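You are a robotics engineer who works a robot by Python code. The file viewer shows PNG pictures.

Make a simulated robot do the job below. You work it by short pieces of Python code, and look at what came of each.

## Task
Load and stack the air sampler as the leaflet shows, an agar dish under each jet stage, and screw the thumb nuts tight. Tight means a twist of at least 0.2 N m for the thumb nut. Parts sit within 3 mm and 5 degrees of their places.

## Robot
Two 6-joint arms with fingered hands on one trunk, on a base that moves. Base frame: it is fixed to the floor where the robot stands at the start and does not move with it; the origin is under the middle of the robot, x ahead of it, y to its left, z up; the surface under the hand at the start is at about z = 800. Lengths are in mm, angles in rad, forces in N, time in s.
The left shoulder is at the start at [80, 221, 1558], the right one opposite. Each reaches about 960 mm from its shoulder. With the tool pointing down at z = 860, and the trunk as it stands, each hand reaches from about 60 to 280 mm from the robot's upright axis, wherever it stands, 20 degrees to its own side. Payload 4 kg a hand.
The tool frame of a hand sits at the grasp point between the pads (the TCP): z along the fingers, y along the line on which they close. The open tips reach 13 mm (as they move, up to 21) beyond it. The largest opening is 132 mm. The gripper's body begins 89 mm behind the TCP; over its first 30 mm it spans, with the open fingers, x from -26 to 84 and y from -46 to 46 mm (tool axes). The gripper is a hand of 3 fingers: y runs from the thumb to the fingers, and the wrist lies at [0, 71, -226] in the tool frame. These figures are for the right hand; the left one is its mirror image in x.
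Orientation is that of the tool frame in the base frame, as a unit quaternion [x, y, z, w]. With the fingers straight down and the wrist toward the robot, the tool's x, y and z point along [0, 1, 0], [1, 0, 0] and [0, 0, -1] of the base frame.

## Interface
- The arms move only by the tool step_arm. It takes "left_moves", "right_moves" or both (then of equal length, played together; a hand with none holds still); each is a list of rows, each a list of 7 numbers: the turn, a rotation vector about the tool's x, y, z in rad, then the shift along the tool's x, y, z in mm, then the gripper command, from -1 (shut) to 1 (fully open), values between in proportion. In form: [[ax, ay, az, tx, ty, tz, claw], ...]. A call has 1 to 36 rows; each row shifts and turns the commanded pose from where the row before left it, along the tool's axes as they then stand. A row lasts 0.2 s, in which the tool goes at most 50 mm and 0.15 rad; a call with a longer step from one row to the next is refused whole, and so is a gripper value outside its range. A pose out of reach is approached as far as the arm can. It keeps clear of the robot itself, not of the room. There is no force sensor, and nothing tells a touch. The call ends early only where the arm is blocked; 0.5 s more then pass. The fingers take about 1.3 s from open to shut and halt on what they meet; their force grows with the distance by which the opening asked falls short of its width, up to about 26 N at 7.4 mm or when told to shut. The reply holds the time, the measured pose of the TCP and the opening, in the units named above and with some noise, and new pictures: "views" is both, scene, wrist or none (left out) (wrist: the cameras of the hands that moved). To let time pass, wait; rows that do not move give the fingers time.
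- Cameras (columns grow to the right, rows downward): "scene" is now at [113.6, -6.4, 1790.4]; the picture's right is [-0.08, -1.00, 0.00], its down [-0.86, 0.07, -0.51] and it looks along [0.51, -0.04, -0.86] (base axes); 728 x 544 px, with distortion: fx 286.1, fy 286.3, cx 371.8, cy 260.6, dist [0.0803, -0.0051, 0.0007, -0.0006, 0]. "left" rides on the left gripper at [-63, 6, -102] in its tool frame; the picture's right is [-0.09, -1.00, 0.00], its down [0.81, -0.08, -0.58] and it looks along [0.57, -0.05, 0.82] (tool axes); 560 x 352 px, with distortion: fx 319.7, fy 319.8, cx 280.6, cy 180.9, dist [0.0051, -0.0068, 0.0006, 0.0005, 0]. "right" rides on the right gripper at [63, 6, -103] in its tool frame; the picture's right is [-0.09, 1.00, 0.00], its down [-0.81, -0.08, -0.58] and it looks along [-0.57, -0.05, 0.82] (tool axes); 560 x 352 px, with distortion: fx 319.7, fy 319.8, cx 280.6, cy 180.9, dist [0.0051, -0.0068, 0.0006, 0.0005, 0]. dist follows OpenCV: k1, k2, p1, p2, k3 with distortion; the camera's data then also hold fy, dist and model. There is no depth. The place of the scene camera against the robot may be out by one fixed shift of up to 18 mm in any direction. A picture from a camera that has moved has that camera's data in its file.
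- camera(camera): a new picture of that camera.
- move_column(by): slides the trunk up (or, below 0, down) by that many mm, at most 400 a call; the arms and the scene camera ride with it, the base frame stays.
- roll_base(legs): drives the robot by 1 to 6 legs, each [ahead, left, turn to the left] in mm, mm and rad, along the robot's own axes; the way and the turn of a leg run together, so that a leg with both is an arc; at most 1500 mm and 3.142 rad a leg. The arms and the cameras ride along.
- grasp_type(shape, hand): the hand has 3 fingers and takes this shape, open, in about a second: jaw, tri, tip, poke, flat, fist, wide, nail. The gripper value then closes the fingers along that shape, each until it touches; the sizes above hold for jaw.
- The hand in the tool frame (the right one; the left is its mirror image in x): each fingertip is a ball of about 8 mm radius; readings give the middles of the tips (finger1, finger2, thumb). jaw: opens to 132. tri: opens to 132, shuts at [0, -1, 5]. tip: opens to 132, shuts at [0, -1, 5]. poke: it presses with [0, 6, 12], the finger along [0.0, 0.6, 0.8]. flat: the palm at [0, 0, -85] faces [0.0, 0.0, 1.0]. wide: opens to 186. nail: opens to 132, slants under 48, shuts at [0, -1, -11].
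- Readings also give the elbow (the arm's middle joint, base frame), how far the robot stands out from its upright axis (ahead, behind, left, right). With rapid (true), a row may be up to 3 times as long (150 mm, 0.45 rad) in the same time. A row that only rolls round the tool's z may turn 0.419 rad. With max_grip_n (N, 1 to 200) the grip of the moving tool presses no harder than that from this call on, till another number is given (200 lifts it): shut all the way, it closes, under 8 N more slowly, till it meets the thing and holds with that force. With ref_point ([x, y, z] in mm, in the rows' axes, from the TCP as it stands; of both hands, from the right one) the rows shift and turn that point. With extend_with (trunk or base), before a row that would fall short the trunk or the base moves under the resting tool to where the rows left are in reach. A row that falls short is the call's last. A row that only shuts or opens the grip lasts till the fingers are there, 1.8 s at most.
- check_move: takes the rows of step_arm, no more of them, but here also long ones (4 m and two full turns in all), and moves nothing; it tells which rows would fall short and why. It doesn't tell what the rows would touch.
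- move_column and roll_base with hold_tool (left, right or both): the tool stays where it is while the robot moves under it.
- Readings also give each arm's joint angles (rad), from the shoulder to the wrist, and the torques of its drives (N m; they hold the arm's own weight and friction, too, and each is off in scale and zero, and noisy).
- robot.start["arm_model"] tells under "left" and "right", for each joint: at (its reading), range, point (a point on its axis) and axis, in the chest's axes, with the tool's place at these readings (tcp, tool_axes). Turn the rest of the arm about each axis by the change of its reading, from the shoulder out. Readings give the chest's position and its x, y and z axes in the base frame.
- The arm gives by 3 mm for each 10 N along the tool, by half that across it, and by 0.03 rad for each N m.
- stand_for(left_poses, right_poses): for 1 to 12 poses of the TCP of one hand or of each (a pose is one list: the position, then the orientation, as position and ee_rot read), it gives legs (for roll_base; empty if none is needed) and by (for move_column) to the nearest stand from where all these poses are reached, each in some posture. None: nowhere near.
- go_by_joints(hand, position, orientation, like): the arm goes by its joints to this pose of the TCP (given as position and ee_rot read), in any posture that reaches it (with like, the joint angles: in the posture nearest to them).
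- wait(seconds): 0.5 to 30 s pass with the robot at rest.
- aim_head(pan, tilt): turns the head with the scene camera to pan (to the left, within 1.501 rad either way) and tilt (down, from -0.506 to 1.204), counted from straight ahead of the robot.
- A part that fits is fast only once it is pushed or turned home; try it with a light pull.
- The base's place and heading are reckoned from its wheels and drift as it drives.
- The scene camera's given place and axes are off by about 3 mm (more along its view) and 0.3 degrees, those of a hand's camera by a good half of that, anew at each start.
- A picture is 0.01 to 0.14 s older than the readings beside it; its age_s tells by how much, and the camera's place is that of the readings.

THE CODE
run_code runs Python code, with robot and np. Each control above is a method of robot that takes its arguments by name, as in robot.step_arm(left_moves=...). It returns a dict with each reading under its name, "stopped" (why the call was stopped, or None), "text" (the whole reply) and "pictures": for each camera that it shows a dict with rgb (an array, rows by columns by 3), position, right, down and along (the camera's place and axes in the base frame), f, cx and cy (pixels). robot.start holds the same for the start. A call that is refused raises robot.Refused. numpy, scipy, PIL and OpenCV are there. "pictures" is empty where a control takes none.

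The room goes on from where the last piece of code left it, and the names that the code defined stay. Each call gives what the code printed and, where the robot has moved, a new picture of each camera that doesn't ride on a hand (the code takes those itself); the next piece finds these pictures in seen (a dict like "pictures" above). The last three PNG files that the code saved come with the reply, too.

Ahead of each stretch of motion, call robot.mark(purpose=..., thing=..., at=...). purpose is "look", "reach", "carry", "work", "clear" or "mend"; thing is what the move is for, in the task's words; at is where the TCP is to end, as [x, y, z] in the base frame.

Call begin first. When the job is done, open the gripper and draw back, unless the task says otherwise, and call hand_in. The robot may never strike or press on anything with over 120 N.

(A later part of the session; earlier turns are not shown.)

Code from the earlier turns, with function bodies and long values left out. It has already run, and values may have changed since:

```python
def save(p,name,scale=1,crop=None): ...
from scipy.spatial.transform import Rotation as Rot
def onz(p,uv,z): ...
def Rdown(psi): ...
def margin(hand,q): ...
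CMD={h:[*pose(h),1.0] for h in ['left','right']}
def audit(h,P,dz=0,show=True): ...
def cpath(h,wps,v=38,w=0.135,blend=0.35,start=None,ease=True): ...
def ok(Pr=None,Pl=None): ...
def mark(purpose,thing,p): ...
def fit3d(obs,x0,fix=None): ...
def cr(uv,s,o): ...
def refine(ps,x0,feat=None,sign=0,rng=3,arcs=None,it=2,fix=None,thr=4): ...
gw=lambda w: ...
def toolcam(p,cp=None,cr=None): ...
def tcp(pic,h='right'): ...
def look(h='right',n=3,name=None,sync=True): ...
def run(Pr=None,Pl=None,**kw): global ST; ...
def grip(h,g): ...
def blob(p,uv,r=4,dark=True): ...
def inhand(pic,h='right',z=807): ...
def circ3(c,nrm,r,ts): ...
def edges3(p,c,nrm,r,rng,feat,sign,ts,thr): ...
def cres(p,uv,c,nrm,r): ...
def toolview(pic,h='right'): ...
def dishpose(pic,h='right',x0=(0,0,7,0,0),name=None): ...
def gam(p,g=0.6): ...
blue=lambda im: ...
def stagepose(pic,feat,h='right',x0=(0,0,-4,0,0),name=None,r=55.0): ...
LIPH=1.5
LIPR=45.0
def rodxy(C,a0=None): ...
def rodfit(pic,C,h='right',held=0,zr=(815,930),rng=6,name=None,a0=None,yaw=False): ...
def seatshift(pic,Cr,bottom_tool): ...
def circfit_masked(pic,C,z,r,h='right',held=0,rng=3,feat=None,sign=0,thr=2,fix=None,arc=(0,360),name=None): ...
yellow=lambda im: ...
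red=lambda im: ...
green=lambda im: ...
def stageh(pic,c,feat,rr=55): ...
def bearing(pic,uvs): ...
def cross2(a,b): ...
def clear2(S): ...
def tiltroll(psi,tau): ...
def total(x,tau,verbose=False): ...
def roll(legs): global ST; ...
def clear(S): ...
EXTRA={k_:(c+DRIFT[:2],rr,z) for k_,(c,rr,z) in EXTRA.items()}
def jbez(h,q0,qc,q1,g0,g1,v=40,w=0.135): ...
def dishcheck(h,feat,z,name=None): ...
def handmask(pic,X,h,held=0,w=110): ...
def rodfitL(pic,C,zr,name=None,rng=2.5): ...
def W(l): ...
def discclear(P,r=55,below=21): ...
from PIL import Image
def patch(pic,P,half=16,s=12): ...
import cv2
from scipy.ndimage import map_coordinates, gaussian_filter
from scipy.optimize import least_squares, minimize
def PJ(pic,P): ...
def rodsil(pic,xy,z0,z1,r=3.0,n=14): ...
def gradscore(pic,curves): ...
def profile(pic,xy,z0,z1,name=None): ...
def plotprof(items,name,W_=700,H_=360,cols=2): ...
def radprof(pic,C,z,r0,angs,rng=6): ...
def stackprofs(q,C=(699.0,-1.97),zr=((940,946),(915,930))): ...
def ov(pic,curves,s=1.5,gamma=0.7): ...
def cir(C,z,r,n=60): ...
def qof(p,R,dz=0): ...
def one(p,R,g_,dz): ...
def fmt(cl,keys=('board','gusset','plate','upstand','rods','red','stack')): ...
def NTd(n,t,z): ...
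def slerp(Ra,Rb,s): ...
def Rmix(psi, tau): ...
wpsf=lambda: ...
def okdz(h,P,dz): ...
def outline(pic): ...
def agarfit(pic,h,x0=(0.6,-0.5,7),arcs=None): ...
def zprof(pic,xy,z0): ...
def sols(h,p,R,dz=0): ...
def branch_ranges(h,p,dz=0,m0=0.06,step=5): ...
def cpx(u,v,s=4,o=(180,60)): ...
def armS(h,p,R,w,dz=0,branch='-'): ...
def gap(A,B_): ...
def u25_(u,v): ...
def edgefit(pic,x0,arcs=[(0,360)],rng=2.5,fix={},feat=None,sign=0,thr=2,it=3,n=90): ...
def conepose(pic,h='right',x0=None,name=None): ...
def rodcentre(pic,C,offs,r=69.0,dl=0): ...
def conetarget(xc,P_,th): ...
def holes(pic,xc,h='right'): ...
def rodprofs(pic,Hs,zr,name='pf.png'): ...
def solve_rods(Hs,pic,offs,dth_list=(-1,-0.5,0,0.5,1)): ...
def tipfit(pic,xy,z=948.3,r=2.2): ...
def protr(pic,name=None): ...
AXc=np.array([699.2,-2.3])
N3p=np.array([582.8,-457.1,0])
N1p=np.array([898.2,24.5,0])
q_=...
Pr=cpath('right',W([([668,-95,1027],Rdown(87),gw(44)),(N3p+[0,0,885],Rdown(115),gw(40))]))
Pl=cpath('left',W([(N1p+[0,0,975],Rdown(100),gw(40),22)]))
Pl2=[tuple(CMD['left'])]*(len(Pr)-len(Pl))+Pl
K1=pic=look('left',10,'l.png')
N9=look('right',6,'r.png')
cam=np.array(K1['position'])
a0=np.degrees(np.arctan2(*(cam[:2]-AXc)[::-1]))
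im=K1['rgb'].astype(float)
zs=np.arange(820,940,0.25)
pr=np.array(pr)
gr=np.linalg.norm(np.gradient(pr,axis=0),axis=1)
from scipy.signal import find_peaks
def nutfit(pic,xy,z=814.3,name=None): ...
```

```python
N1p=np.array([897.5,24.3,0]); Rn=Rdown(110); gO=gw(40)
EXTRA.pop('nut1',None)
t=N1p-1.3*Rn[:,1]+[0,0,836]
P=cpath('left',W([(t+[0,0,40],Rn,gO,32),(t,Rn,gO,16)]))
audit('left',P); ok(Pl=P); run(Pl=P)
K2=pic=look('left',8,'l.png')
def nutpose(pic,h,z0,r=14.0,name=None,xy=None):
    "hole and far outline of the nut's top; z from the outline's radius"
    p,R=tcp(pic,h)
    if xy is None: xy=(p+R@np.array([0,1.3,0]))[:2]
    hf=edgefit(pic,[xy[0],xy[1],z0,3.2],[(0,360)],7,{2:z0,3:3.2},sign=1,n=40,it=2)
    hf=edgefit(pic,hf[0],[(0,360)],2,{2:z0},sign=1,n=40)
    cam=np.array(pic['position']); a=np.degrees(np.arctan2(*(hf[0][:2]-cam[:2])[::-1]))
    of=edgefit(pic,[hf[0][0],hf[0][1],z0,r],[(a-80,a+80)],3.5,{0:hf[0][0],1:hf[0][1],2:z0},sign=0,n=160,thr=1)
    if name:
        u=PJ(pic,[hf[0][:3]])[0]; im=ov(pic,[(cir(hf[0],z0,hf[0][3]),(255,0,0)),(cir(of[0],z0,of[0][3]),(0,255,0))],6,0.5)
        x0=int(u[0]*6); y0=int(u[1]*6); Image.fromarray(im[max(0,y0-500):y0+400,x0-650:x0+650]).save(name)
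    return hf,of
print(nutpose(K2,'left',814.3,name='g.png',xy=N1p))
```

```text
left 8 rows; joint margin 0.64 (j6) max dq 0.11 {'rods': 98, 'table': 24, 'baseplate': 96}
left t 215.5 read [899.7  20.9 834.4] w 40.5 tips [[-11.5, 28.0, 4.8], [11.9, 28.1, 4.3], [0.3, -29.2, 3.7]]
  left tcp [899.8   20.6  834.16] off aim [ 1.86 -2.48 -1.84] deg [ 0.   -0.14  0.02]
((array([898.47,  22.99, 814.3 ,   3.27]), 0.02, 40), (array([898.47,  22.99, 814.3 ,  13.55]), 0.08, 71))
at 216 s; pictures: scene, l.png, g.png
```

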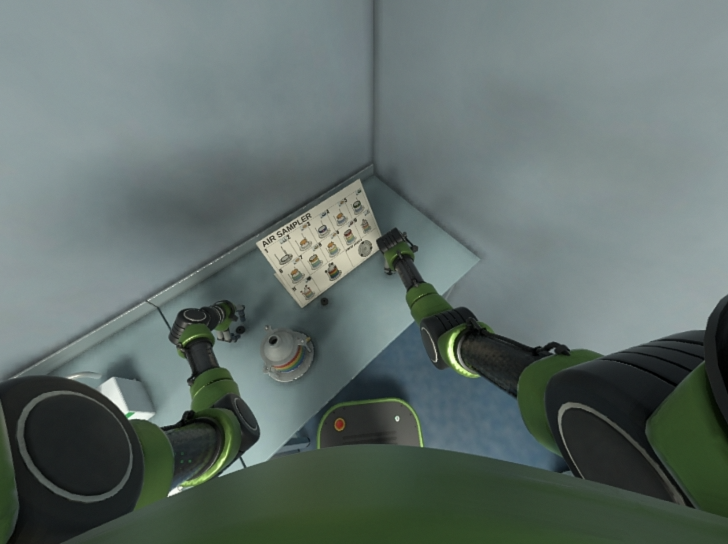

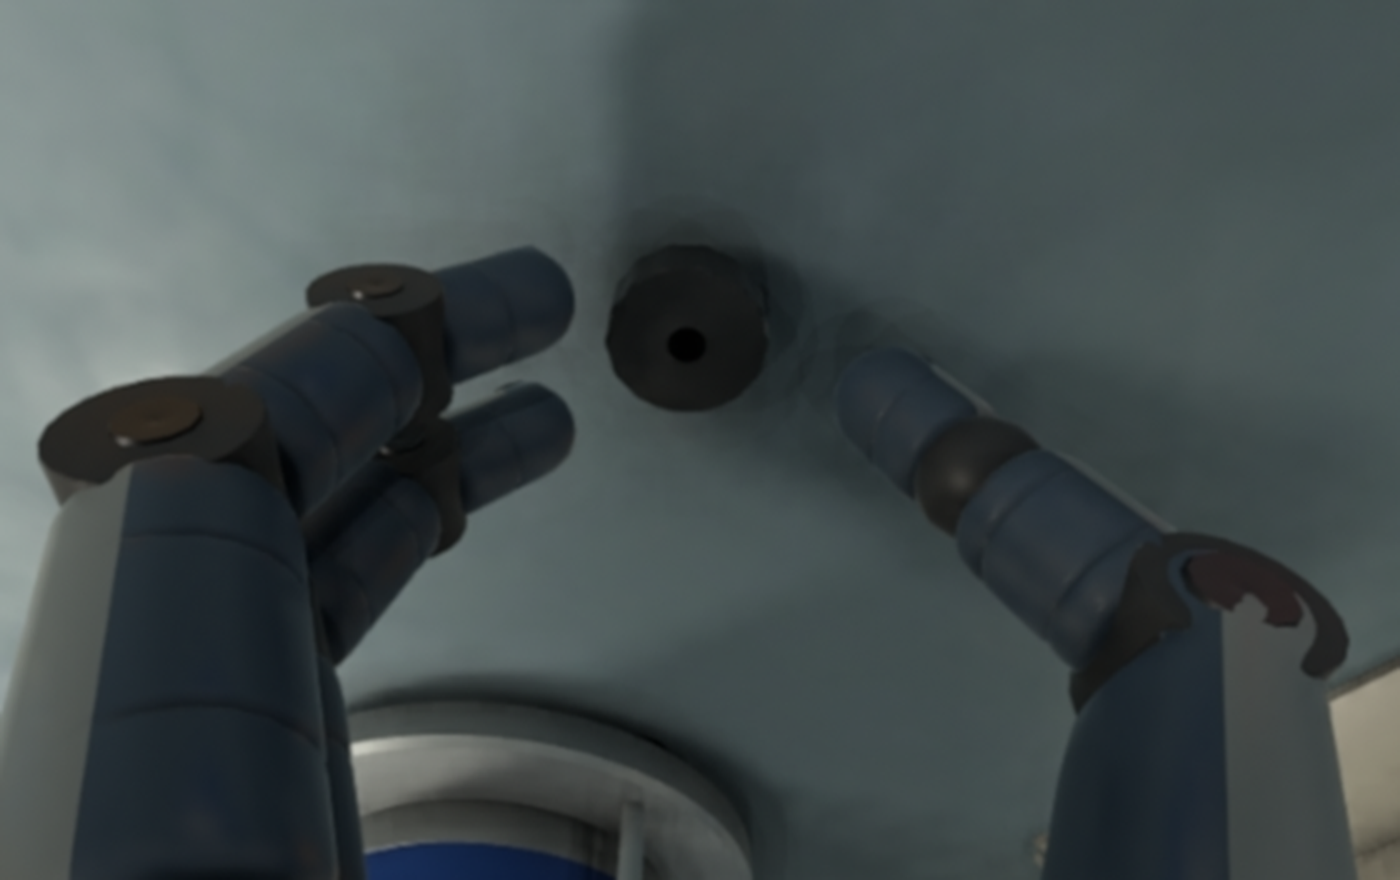

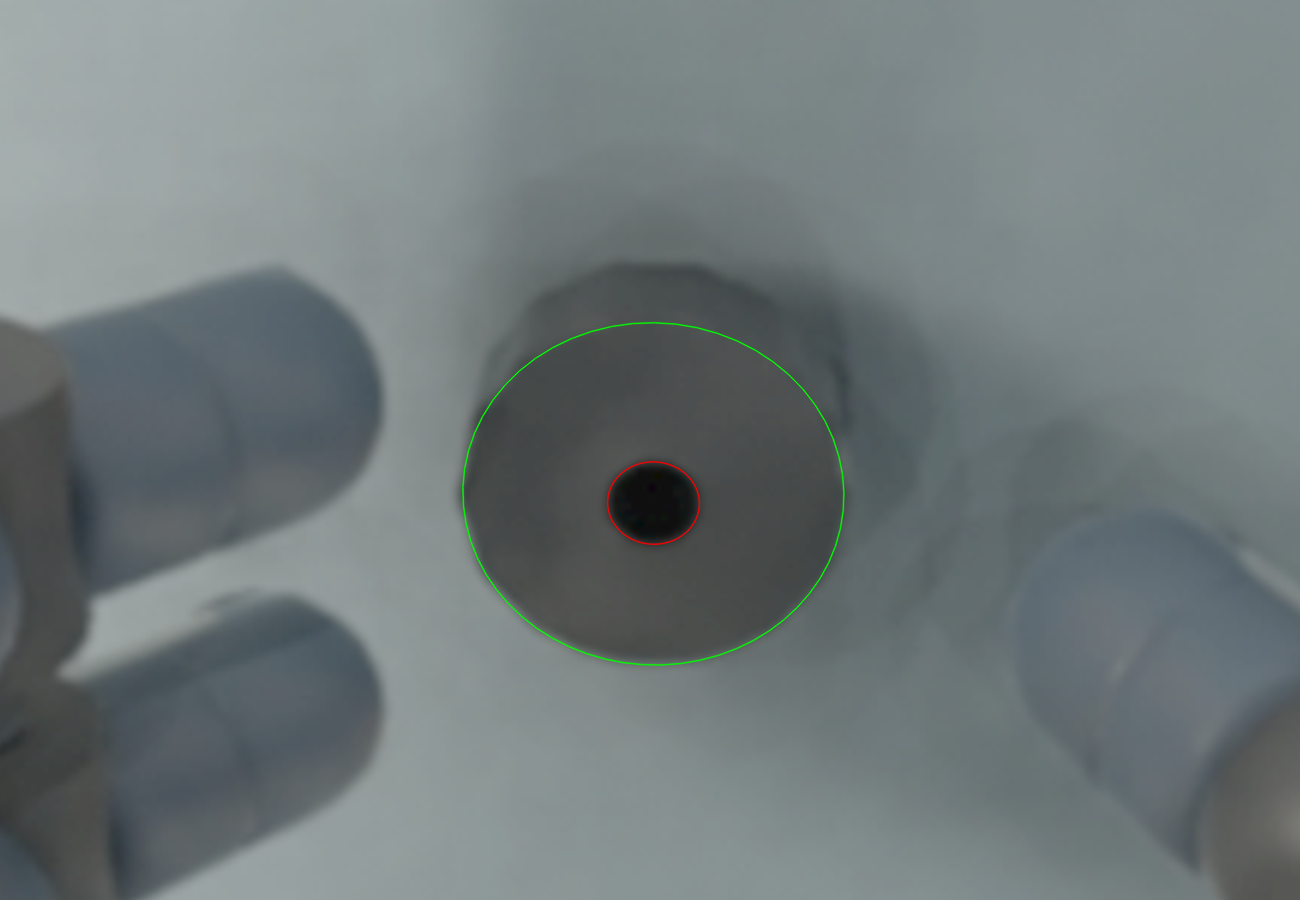

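```python
N1p=np.array([898.15,22.85,0]); t=N1p-1.3*Rn[:,1]+[0,0,814.0]; gN=gw(18)
P=cpath('left',W([(t+[0,0,9],Rn,gO,8),(t,Rn,gO,6)]))
run(Pl=P)
K3=pic=look('left',4,'l.png',sync=False)
hf,of=nutpose(K3,'left',813.5,xy=N1p); p,R=tcp(K3,'left'); print(hf,of,'in tool',R.T@(hf[0][:3]-p))
```

```text
left t 216.9 read [897.4  21.2 814.3] w 40.4 tips [[-11.5, 28.0, 4.8], [11.9, 28.1, 4.3], [0.3, -29.2, 3.7]]
  left tcp [897.53  20.74 813.76] off aim [-1.06 -0.89 -0.24] deg [-0.06 -0.16 -0.03]
(array([897.1 ,  23.03, 813.5 ,   3.29]), 0.026, 40) (array([897.1 ,  23.03, 813.5 ,  13.58]), 0.065, 71) in tool [-0.37  2.3   0.26]
at 217 s; pictures: scene, l.png
```

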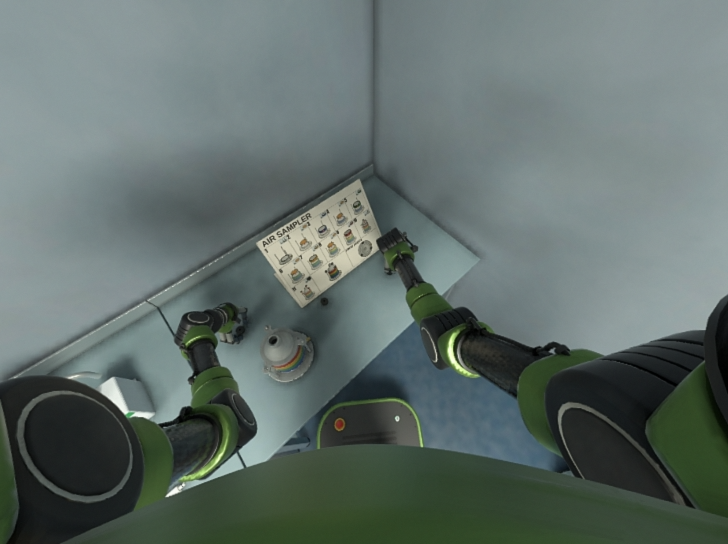

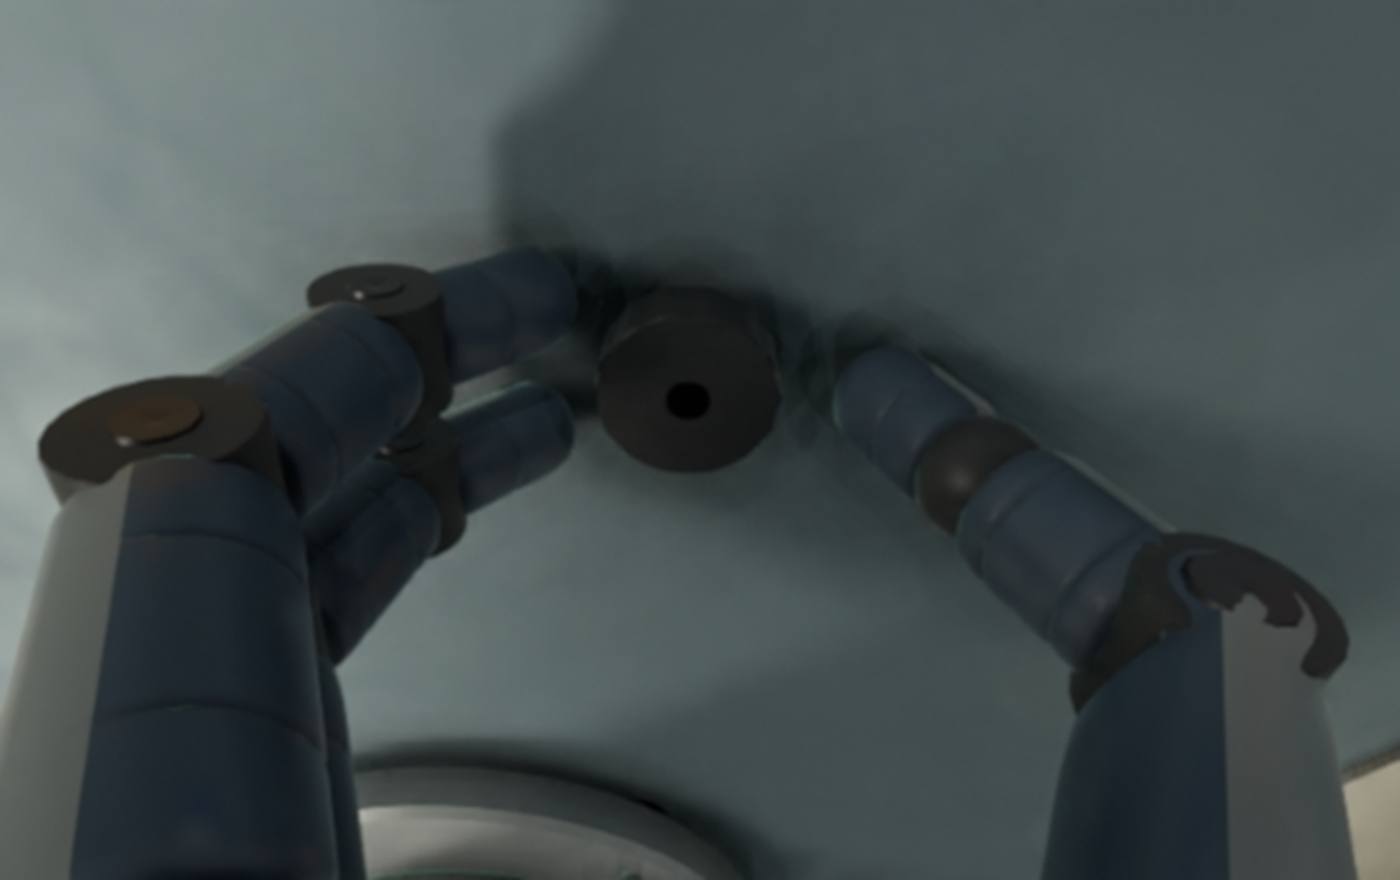

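```python
p0=CMD['left'][0]
run(Pl=[(p0,Rn,gN)])
mark('carry','thumb nut',[765.2,-22.4,960])
run(Pl=cpath('left',W([(p0+[0,0,25],Rn,gN,10)])))
K4=pic=look('left',8,'l.png')
p,R=tcp(K4,'left')
hf,of=nutpose(K4,'left',p[2]-0.3,name='g.png'); print(hf,of,'in tool',R.T@(hf[0][:3]-p))
```

```text
left t 217.9 read [897.9  20.8 814. ] w 26.0 tips [[-12.4, 18.9, 4.4], [11.8, 16.0, 4.3], [0.1, -15.1, 1.6]]
left t 219.3 read [898.1  22.6 838.4] w 25.1 tips [[-12.1, 18.2, 4.0], [12.1, 16.6, 3.2], [-0.8, -15.7, 1.1]]
  left tcp [897.05  22.77 839.61] off aim [-1.55  1.14  0.61] deg [-0.   -0.29 -0.06]
(array([895.44,  25.36, 839.31,   3.33]), 0.161, 38) (array([895.44,  25.36, 839.31,  13.95]), 0.352, 68) in tool [0.63 2.99 0.29]
at 219 s; pictures: scene, l.png, g.png
```

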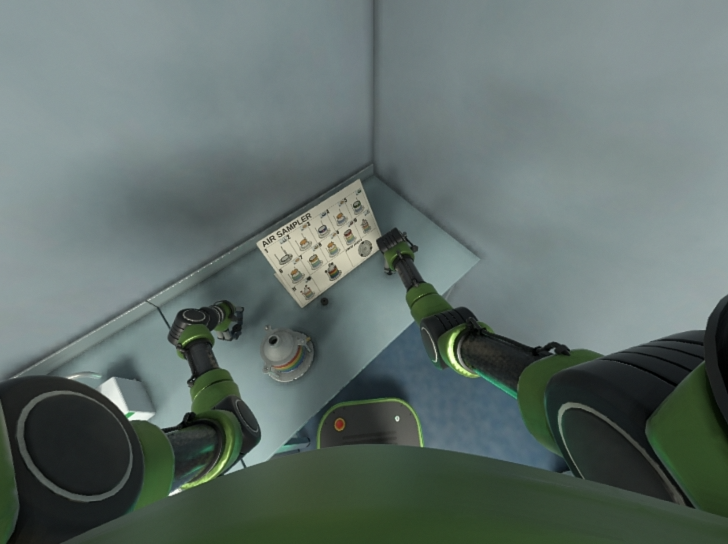

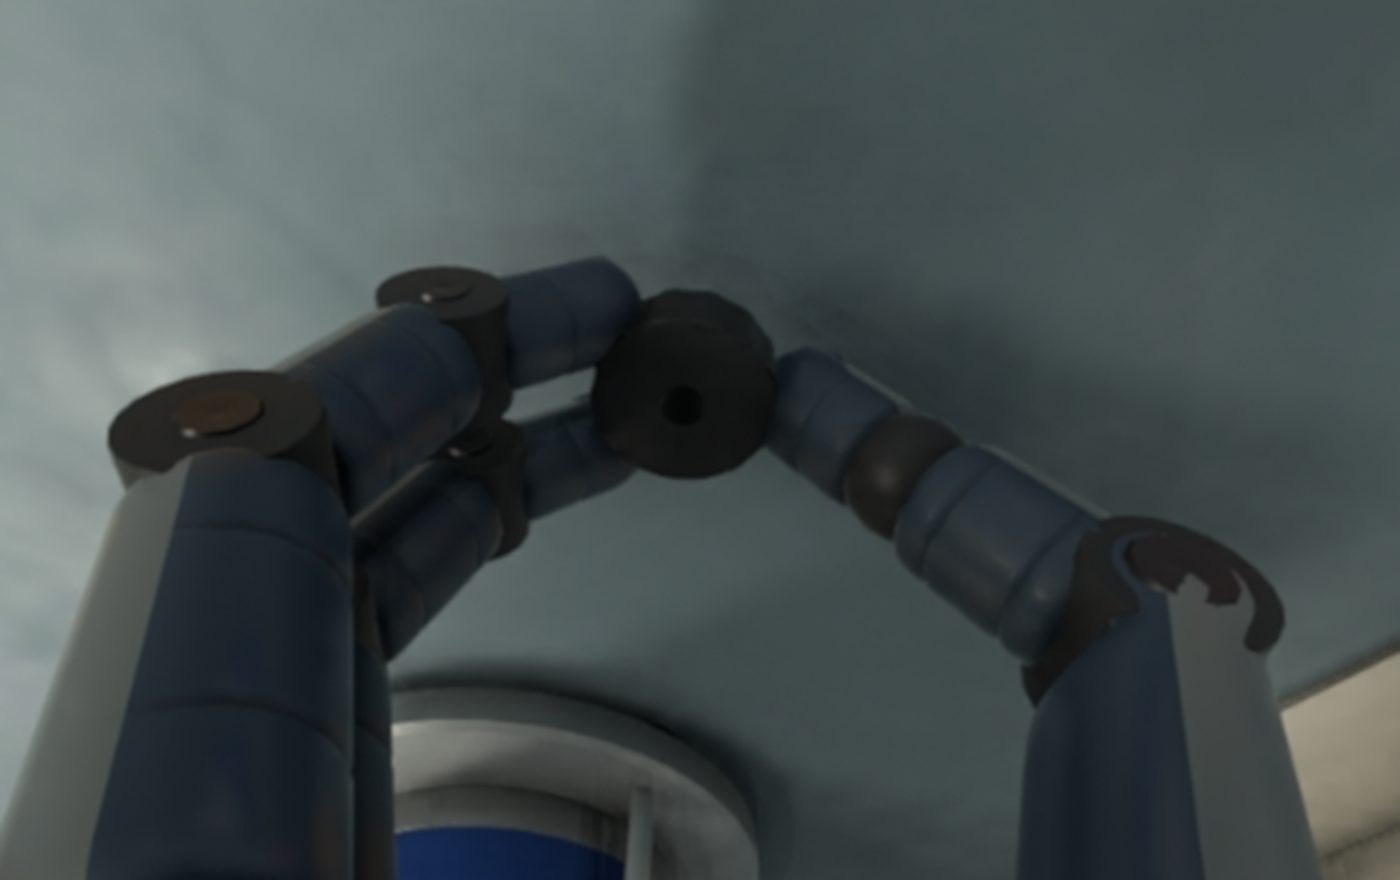

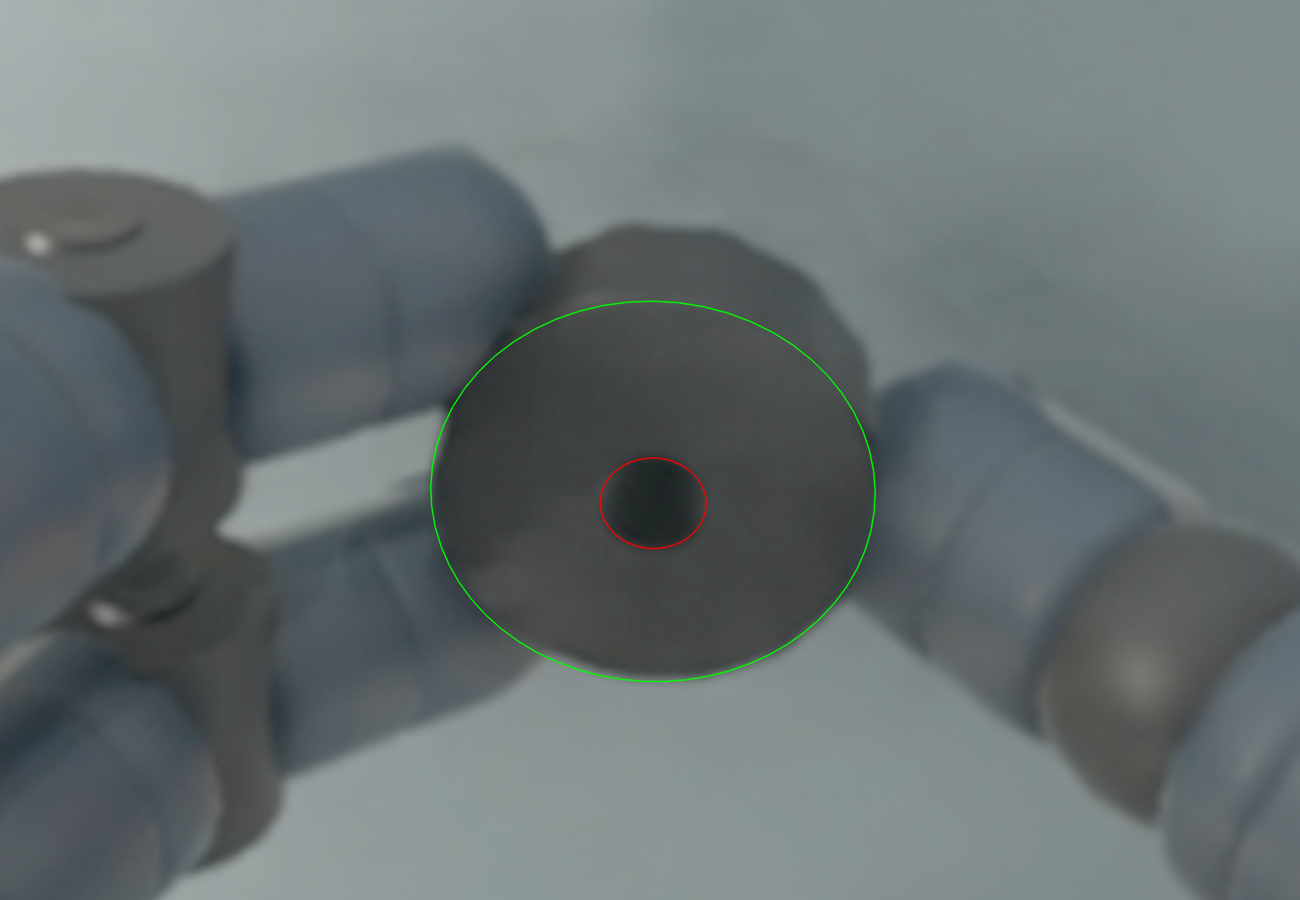

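```python
def nutmodel(x,hh,NR=14.0,n=12):
    Rm=Rot.from_rotvec([x[3],x[4],0]).as_matrix()
    a=np.radians(x[5]+np.arange(n)*360/n); V=np.c_[NR*np.cos(a),NR*np.sin(a),np.zeros(n)]
    return V@Rm.T+x[:3],(V+[0,0,hh])@Rm.T+x[:3],Rm
def nutfit6(pic,h,x0,hh=10.5,free=(0,1,2,3,4,5),fith=False,name=None,n=12,NR=14.0,verbose=True,phases=None):
    T_=toolview(pic,h); im=pic['rgb'].astype(float); im=np.sqrt(im.mean(2)+5)*12
    cam=np.array(T_['position'])
    def samples(x,hh):
        top,bot,Rm=nutmodel(x,hh,NR,n); S=[]
        for k in range(n):
            k2=(k+1)%n; mid=(top[k]+top[k2])/2; out=mid-x[:3]; facing=out@(cam-mid)/np.linalg.norm(out)/np.linalg.norm(cam-mid)
            for s in (0.15,0.32,0.5,0.68,0.85):
                S.append(((1-s)*top[k]+s*top[k2],top[k2]-top[k],x[:3],0,facing))
                S.append(((1-s)*bot[k]+s*bot[k2],bot[k2]-bot[k],x[:3]+Rm[:,2]*hh,1,facing))
        for a in np.radians(np.arange(0,360,15)):
            S.append((x[:3]+Rm@np.array([3.28*np.cos(a),3.28*np.sin(a),0]),Rm@np.array([-np.sin(a),np.cos(a),0]),x[:3],2,0))
        return S
    def run_(x,hh):
        for rng in (2.5,1.5,1.0):
            S=samples(x,hh); U=PJ(T_,[s[0] for s in S]); U2=PJ(T_,[s[0]+0.05*s[1] for s in S]); Uc=PJ(T_,[s[2] for s in S]); obs=[]; tot=0
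            for i,(s_,u,u2,uc) in enumerate(zip(S,U,U2,Uc)):
                if s_[3]==1 and s_[4]<0.12: continue
                if s_[3]==0 and s_[4]>0.0: continue
                t=(u2-u)/np.linalg.norm(u2-u); nn=np.array([t[1],-t[0]]); nn*=np.sign(nn@(u-uc)); s=np.arange(-rng,rng+.01,0.1)
                f=lambda o: map_coordinates(im,[u[1]+(s+o)*nn[1],u[0]+(s+o)*nn[0]],order=1,mode='nearest')
                gr=f(0.7)-f(-0.7); j=gr.argmax()
                if gr[j]<2.0 or j in (0,len(s)-1): continue
                m=(gr>0.7*gr[j])&(np.abs(s-s[j])<1.2); sj=(s[m]*(gr[m]-0.7*gr[j])).sum()/(gr[m]-0.7*gr[j]).sum()
                obs.append((i,u+sj*nn,nn,min(1,gr[j]/8)))
            idx=[o[0] for o in obs]; Uo=np.array([o[1] for o in obs]); Nn=np.array([o[2] for o in obs]); w=np.array([o[3] for o in obs])
            def res(y):
                xx=x.copy(); xx[list(free)]=y[:len(free)]; h2=y[-1] if fith else hh
                S2=samples(xx,h2); return ((PJ(T_,[S2[i][0] for i in idx])-Uo)*Nn).sum(1)*w
            y0=np.r_[x[list(free)],[hh] if fith else []]; sc=np.r_[np.array([1,1,1,.02,.02,3])[list(free)],[1] if fith else []]
            r=least_squares(res,y0,loss='soft_l1',f_scale=0.15,x_scale=sc,max_nfev=15); x=x.copy(); x[list(free)]=r.x[:len(free)]
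            if fith: hh=r.x[-1]
        return x,hh,float(np.mean(np.minimum(np.abs(r.fun),0.5))),len(obs),Uo
    best=None
    for ph in (phases if phases is not None else (0,10,20)):
        x=np.array(x0,float); x[5]=ph; o=run_(x,hh)
        if best is None or o[2]<best[2]: best=o
    x,hh,e,no,Uo=best
    if verbose: print('  nut top in tool',np.round(x[:3],2),'tilt deg',np.round(np.degrees(x[3:5]),1),'phase',round(x[5]%(360/n),1),'h',round(hh,2),'res',round(e,3),'n',no)
    if name:
        top,bot,Rm=nutmodel(x,hh,NR,n); u=PJ(T_,[x[:3]])[0]
        im2=ov(T_,[(np.r_[top,top[:1]],(255,0,0)),(np.r_[bot,bot[:1]],(0,255,255))],8,0.5)
        for q_ in Uo: cv2.circle(im2,tuple(np.round((q_+0.5)*8-0.5).astype(int)),2,(0,255,0),-1)
        x0_=int(u[0]*8); y0_=int(u[1]*8); Image.fromarray(im2[max(0,y0_-560):y0_+380,x0_-520:x0_+520]).save(name)
    return x,hh
x3,h3=nutfit6(K3,'left',[-0.37,2.3,0.26,0,0,0],free=(0,1,2,5),fith=True,name='a.png')
x3b,_=nutfit6(K3,'left',x3,hh=h3,phases=[x3[5]])
x4,_=nutfit6(K4,'left',[0.6,3,0.3,0,0,0],hh=h3,name='b.png')
```

```text
nut top in tool [0.14 2.27 1.09] tilt deg [0. 0.] phase 10.5 h 11.74 res 0.162 n 62
  nut top in tool [0.11 2.27 1.01] tilt deg [-0.3 -0.3] phase 10.9 h 11.74 res 0.159 n 62
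  nut top in tool [ 0.21  3.01 -0.37] tilt deg [3.9 0.3] phase 8.8 h 11.74 res 0.213 n 63
at 219 s; pictures: a.png, b.png
```

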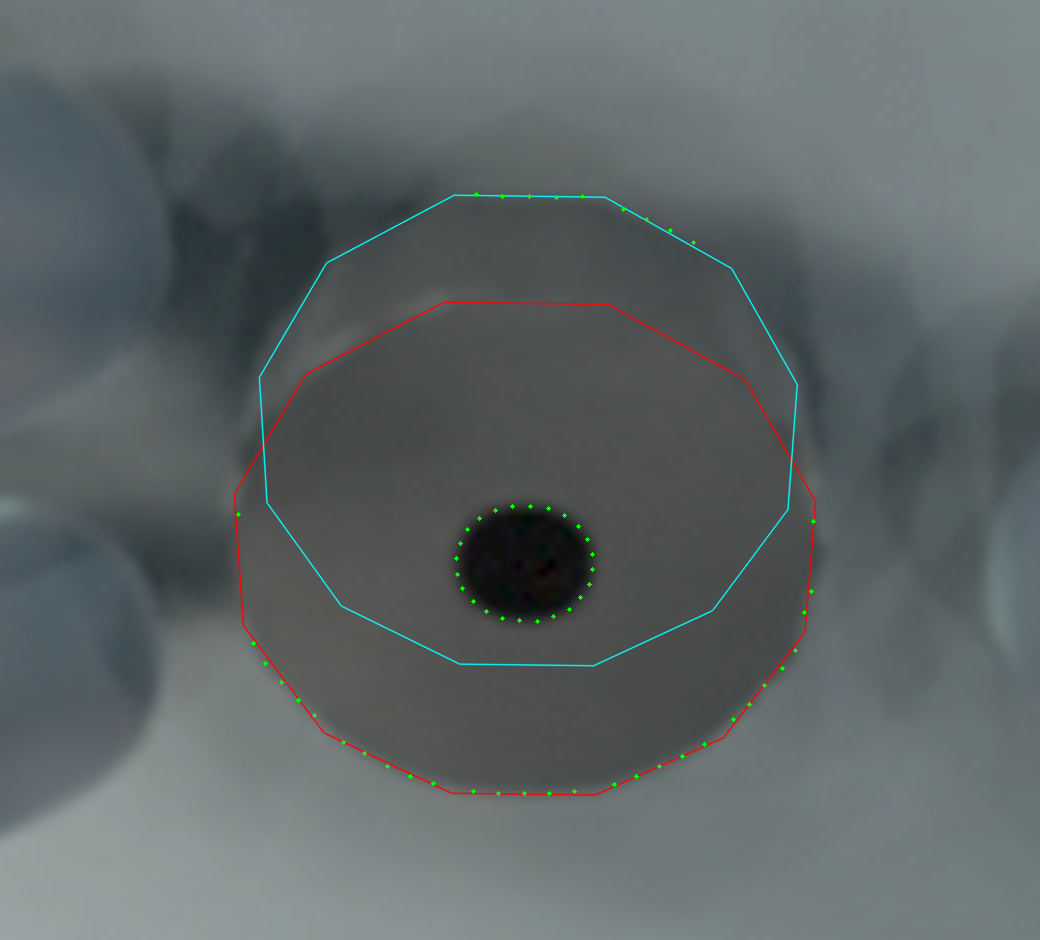

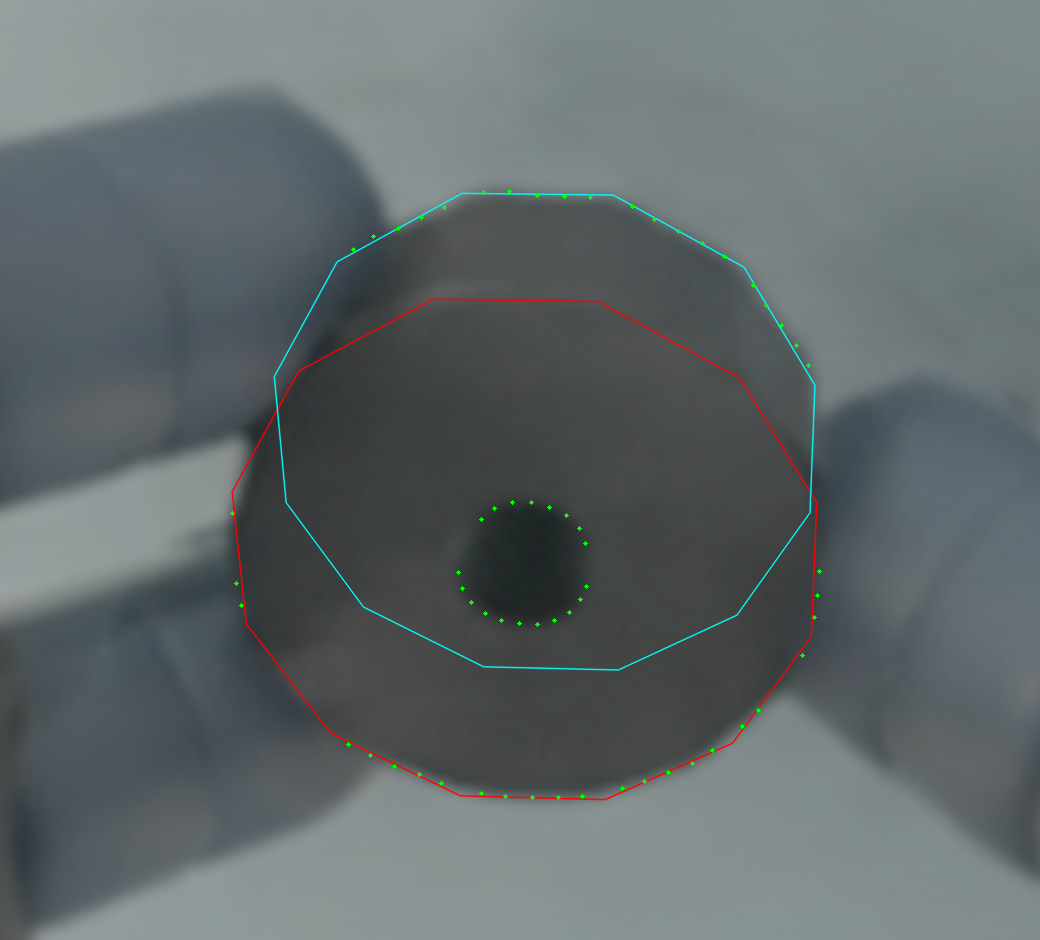

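```python
for n_ in (14,16):
    print(n_)
    x3,h3=nutfit6(K3,'left',[0.1,2.3,1,0,0,0],hh=11.7,free=(0,1,2,5),fith=True,n=n_,NR=13.9,phases=(0,8,16))
    x2,h2=nutfit6(K2,'left',[0.6,2.7,21,0,0,0],hh=11.7,free=(0,1,2,5),fith=True,n=n_,NR=13.9,phases=(0,8,16))
    x4,_=nutfit6(K4,'left',[0.2,3,-0.3,0.06,0,0],hh=h3,name=f'b{n_}.png',n=n_,NR=13.9,phases=(0,8,16))
```

```text
14
  nut top in tool [-0.12  2.29  0.71] tilt deg [0. 0.] phase 9.0 h 11.51 res 0.155 n 71
  nut top in tool [ 0.83  2.69 20.62] tilt deg [0. 0.] phase 8.1 h 11.5 res 0.151 n 80
  nut top in tool [ 0.04  3.1  -0.65] tilt deg [4.5 0. ] phase 9.1 h 11.51 res 0.168 n 77
16
  nut top in tool [0.15 2.27 1.15] tilt deg [0. 0.] phase 16.6 h 11.66 res 0.155 n 77
  nut top in tool [ 1.01  2.68 20.99] tilt deg [0. 0.] phase 18.4 h 11.63 res 0.193 n 94
  nut top in tool [ 0.27  3.1  -0.29] tilt deg [ 4.6 -0.2] phase 0.6 h 11.66 res 0.214 n 84
at 219 s; pictures: b14.png, b16.png
```

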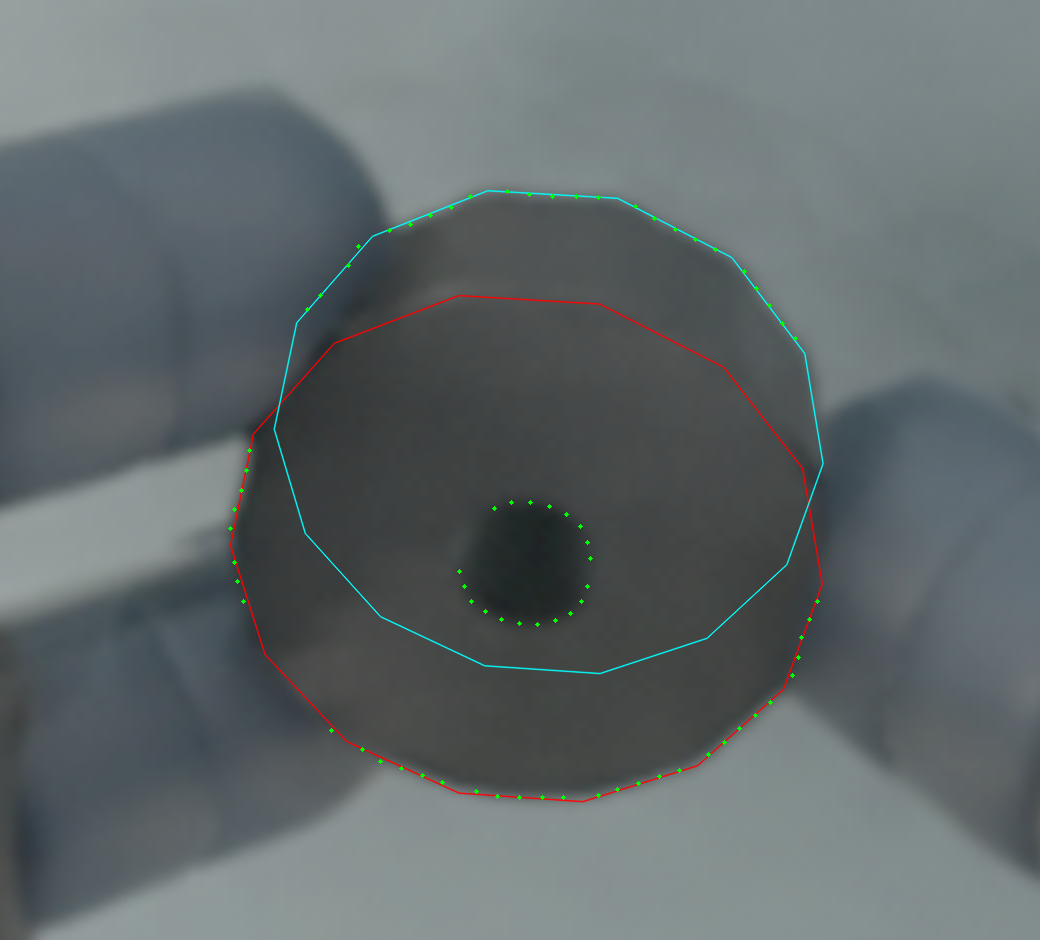

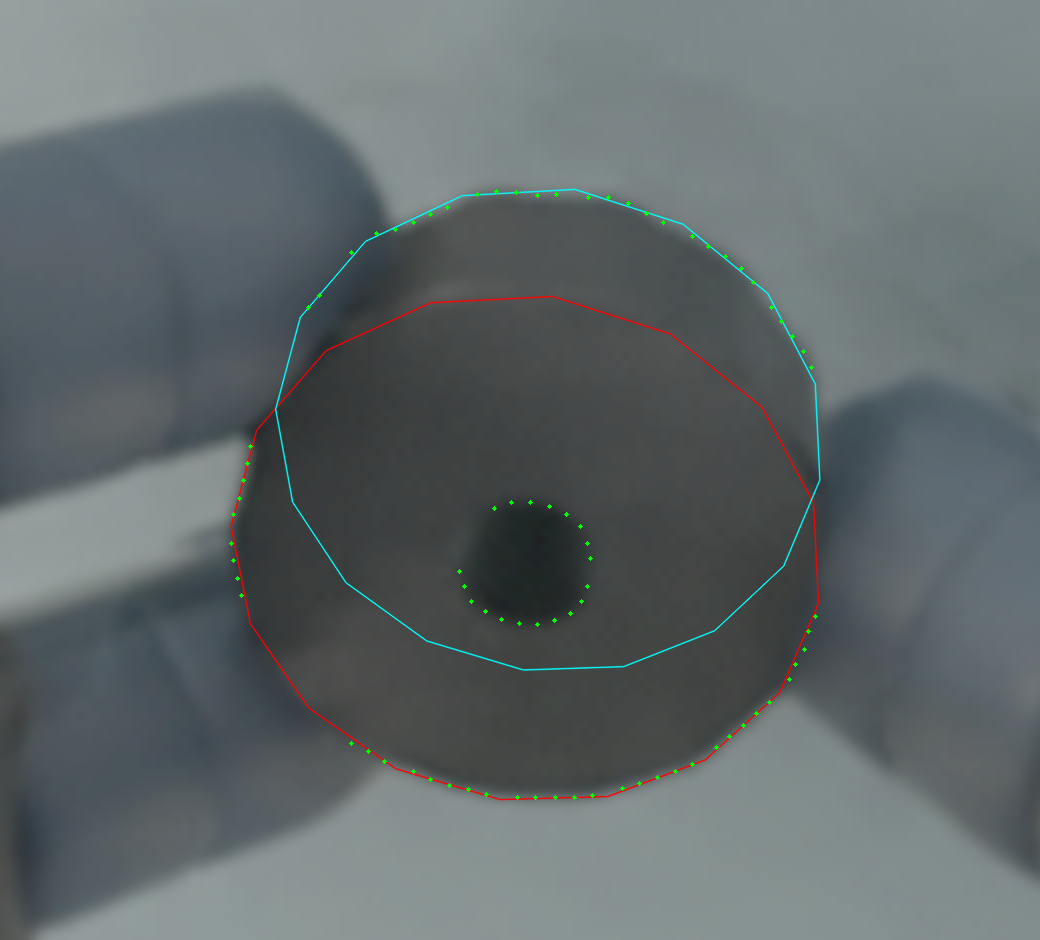

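```python
def onplane(T_,uv,x):
    c=np.array(T_['position']); d=np.ravel(onz(T_,uv,0.0))-c; return c+d*(x-c[0])/d[0]
for nm,q,pts in [('closed',K4,[(442,293,-21),(220,410,-23),(471,441,3),(890,472,0),(1175,555,-12)]),('open40',K3,[(378,289,-21),(155,418,-23),(400,448,3),(975,475,0),(1240,575,-12)])]:
    T_=toolview(q,'left'); print(nm,[np.round(onplane(T_,u25_(u,v),x),1) for u,v,x in pts])
T_=toolview(K4,'left')
print([np.round(onplane(T_,u25_(u,v),-21),1) for u,v in [(377,297),(509,290)]],[np.round(onplane(T_,u25_(u,v),-23),1) for u,v in [(109,438),(325,410)]],[np.round(onplane(T_,u25_(u,v),-12),1) for u,v in [(1282,610),(1080,560)]])
```

```text
closed [array([-21. ,  33.2, -13.5]), array([-23. ,  43.7, -44.5]), array([ 3. , 32.4, -9.7]), array([  0. , -26. , -13.7]), array([-12. , -47.4, -41.5])]
open40 [array([-21. ,  40.6, -13.9]), array([-23. ,  48. , -46.3]), array([  3. ,  41.3, -12.6]), array([  0. , -38.2, -12.9]), array([-12. , -53. , -43.8])]
[array([-21.,  40., -16.]), array([-21. ,  25.8, -11. ])] [array([-23. ,  49.8, -49.6]), array([-23. ,  35.3, -43.2])] [array([-12. , -54.5, -48.5]), array([-12. , -36.7, -43.3])]
at 219 s; pictures: none, as the robot has not moved
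```

```python
def fingers(w):
    s=np.clip((w-25)/15,0,2); L=lambda a,b:a+(b-a)*s; S=[]
    chains=[[(x_,L(17.5,28),L(3.8,4.6),8),(x_,L(33,41),-13.5,10),(x_,L(44,48),-45,13),(x_,36,-89,13)] for x_ in (-12,12)]
    chains.append([(0,L(-16,-29),L(1.5,3.7),8),(0,L(-27,-38),-13,11),(0,L(-47,-53),-43,15),(0,-36,-89,15)])
    for ch in chains:
        ch=np.array(ch,float)
        for a,b in zip(ch[:-1],ch[1:]):
            for t in np.linspace(0,1,6): S.append(a+(b-a)*t)
    return np.array(S)
PROF=np.array([(55,-11),(55,0),(43.5,0),(16,34.4),(16,60),(0,60)],float)
def coneclear(p,R,w,zf=934.0,C=None):
    C=AXc if C is None else C
    S=fingers(w); X=p+S[:,:3]@R.T; q=np.c_[np.hypot(X[:,0]-C[0],X[:,1]-C[1]),X[:,2]-zf]; d=np.full(len(q),1e9)
    for a,b in zip(PROF[:-1],PROF[1:]):
        t=np.clip(((q-a)@(b-a))/((b-a)@(b-a)),0,1); d=np.minimum(d,np.linalg.norm(q-a-t[:,None]*(b-a),axis=1))
    rr=np.interp(q[:,1],[-50,0,0.01,34.4,60,60.01],[55,55,43.5,16,16,-1]); d=np.where(q[:,0]<rr,-d,d)
    return (d-S[:,3]).min()
RF=AXc+69*np.array([np.cos(np.radians(-16.9)),np.sin(np.radians(-16.9))]); print(RF)
for z in (961,954,947.5):
    for w in (25,34):
        print(z,w,[(163-psi,round(coneclear(np.r_[RF,z]-2*Rdown(psi)[:,1],Rdown(psi),w))) for psi in range(133,-10,-10)])
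```

```text
[765.22 -22.36]
961 25 [(30, 3), (40, 7), (50, 12), (60, 13), (70, 14), (80, 15), (90, 16), (100, 16), (110, 18), (120, 18), (130, 18), (140, 15), (150, 7), (160, 1), (170, -4)]
961 34 [(30, 1), (40, 6), (50, 9), (60, 11), (70, 14), (80, 15), (90, 16), (100, 17), (110, 18), (120, 17), (130, 16), (140, 14), (150, 6), (160, -1), (170, -7)]
954 25 [(30, 1), (40, 6), (50, 7), (60, 8), (70, 8), (80, 8), (90, 9), (100, 10), (110, 11), (120, 12), (130, 11), (140, 11), (150, 5), (160, -2), (170, -8)]
954 34 [(30, -1), (40, 3), (50, 4), (60, 6), (70, 8), (80, 8), (90, 9), (100, 11), (110, 12), (120, 10), (130, 9), (140, 9), (150, 4), (160, -4), (170, -10)]
947.5 25 [(30, 0), (40, 2), (50, 2), (60, 2), (70, 2), (80, 2), (90, 3), (100, 4), (110, 6), (120, 6), (130, 5), (140, 4), (150, 4), (160, -3), (170, -9)]
947.5 34 [(30, -2), (40, -1), (50, 0), (60, 1), (70, 1), (80, 1), (90, 3), (100, 6), (110, 7), (120, 4), (130, 3), (140, 3), (150, 2), (160, -4), (170, -12)]
at 219 s; pictures: none, as the robot has not moved
```

```python
def nf(pic,h,x0,name=None,phases=(0,8,16),free=(0,1,2,3,4,5)): return nutfit6(pic,h,x0,hh=11.6,n=14,NR=14.0,name=name,phases=phases,free=free)[0]
x4=nf(K4,'left',[0.2,3.1,0,0.07,0,0],phases=(9,))
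def nuttarget(xn,bottom,psi):
    Rm=Rot.from_rotvec([xn[3],xn[4],0]).as_matrix(); R=Rdown(psi)@Rm.T
    return np.array(bottom,float)-R@(xn[:3]+12*Rm[:,2]),R
pt,Rk=nuttarget(x4,[RF[0],RF[1],963],116)
P=cpath('left',W([([850,8,945],Rk,gN,32),(pt+[22,7,8],Rk,gN,28),(pt,Rk,gN,12)]))
audit('left',P); ok(Pl=P); print([round(coneclear(p,R,25)) for p,R,_ in P])
for psi in (118,90,60,40,30,25):
    p_,R_=nuttarget(x4,[RF[0],RF[1],947],psi); q_,_=armS('left',p_,R_,25); print(psi,np.round(q_,2),round(margin('left',q_)[0],2))
S=[nuttarget(x4,[RF[0],RF[1],947],psi)+(gN,) for psi in range(116,26,-8)]
ok(Pl=P+S)
```

```text
nut top in tool [0.5  3.08 0.08] tilt deg [ 4.4 -0.1] phase 9.2 h 11.6 res 0.174 n 78
left 11 rows; joint margin 0.38 (j7) max dq 0.13 {'rods': 19, 'table': 35, 'stack': 30, 'baseplate': 95, 'spout': 25, 'cone1': 24, 'cone2': 22}
[111, 101, 88, 77, 65, 51, 41, 37, 26, 19, 16]
118 [ 0.26 -0.27  0.    1.91  0.28 -1.09  2.65] 0.35
90 [ 0.32 -0.22  0.    1.88  0.52 -1.32  2.11] 0.69
60 [ 0.34 -0.16  0.    1.82  0.62 -1.62  1.66] 0.38
40 [ 0.33 -0.11  0.    1.77  0.61 -1.82  1.38] 0.19
30 [ 0.32 -0.09  0.    1.75  0.58 -1.91  1.23] 0.09
25 [ 0.32 -0.08  0.    1.74  0.56 -1.96  1.16] 0.05
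at 219 s; pictures: scene
```

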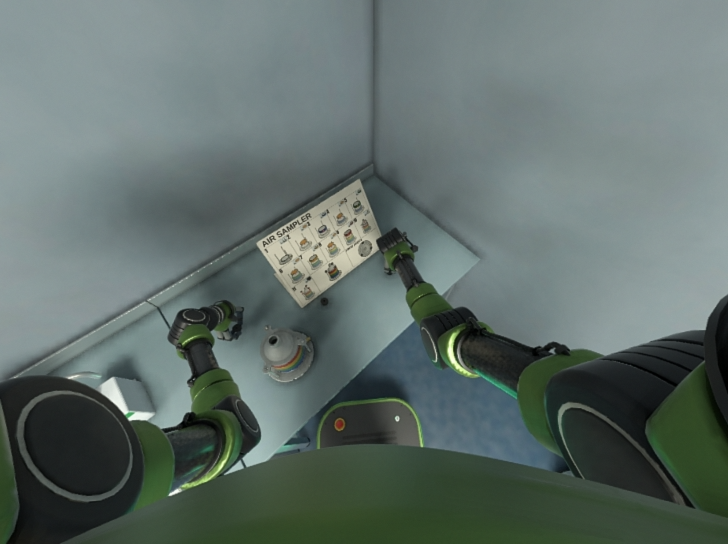

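```python
pt,Rk=nuttarget(x4,[RF[0],RF[1],990],116)
P=cpath('left',W([([845,6,965],Rk,gN,34),(pt+[20,6,2],Rk,gN,30),(pt,Rk,gN,12)]))
audit('left',P); ok(Pl=P); print([round(coneclear(p,R,25)) for p,R,_ in P])
run(Pl=P)
K5=pic=look('left',10,'l.png')
x5=nf(K5,'left',x4,phases=(x4[5],))
```

```text
left 10 rows; joint margin 0.36 (j7) max dq 0.15 {'rods': 40, 'table': 37, 'stack': 56, 'baseplate': 96, 'spout': 28, 'cone1': 49, 'cone2': 42}
[110, 99, 85, 75, 66, 57, 50, 36, 28, 25]
left t 221.8 read [ 768.2  -24.7 1000.4] w 24.9 tips [[-12.1, 18.2, 4.0], [12.1, 16.6, 3.2], [-0.8, -15.7, 1.1]]
  left tcp [ 767.97  -25.67 1002.3 ] off aim [ 0.95 -0.77  0.46] deg [-0.33  0.25  0.15]
  nut top in tool [ 0.27  2.97 -0.04] tilt deg [5. 0.] phase 9.8 h 11.6 res 0.128 n 74
at 222 s; pictures: scene, l.png
```

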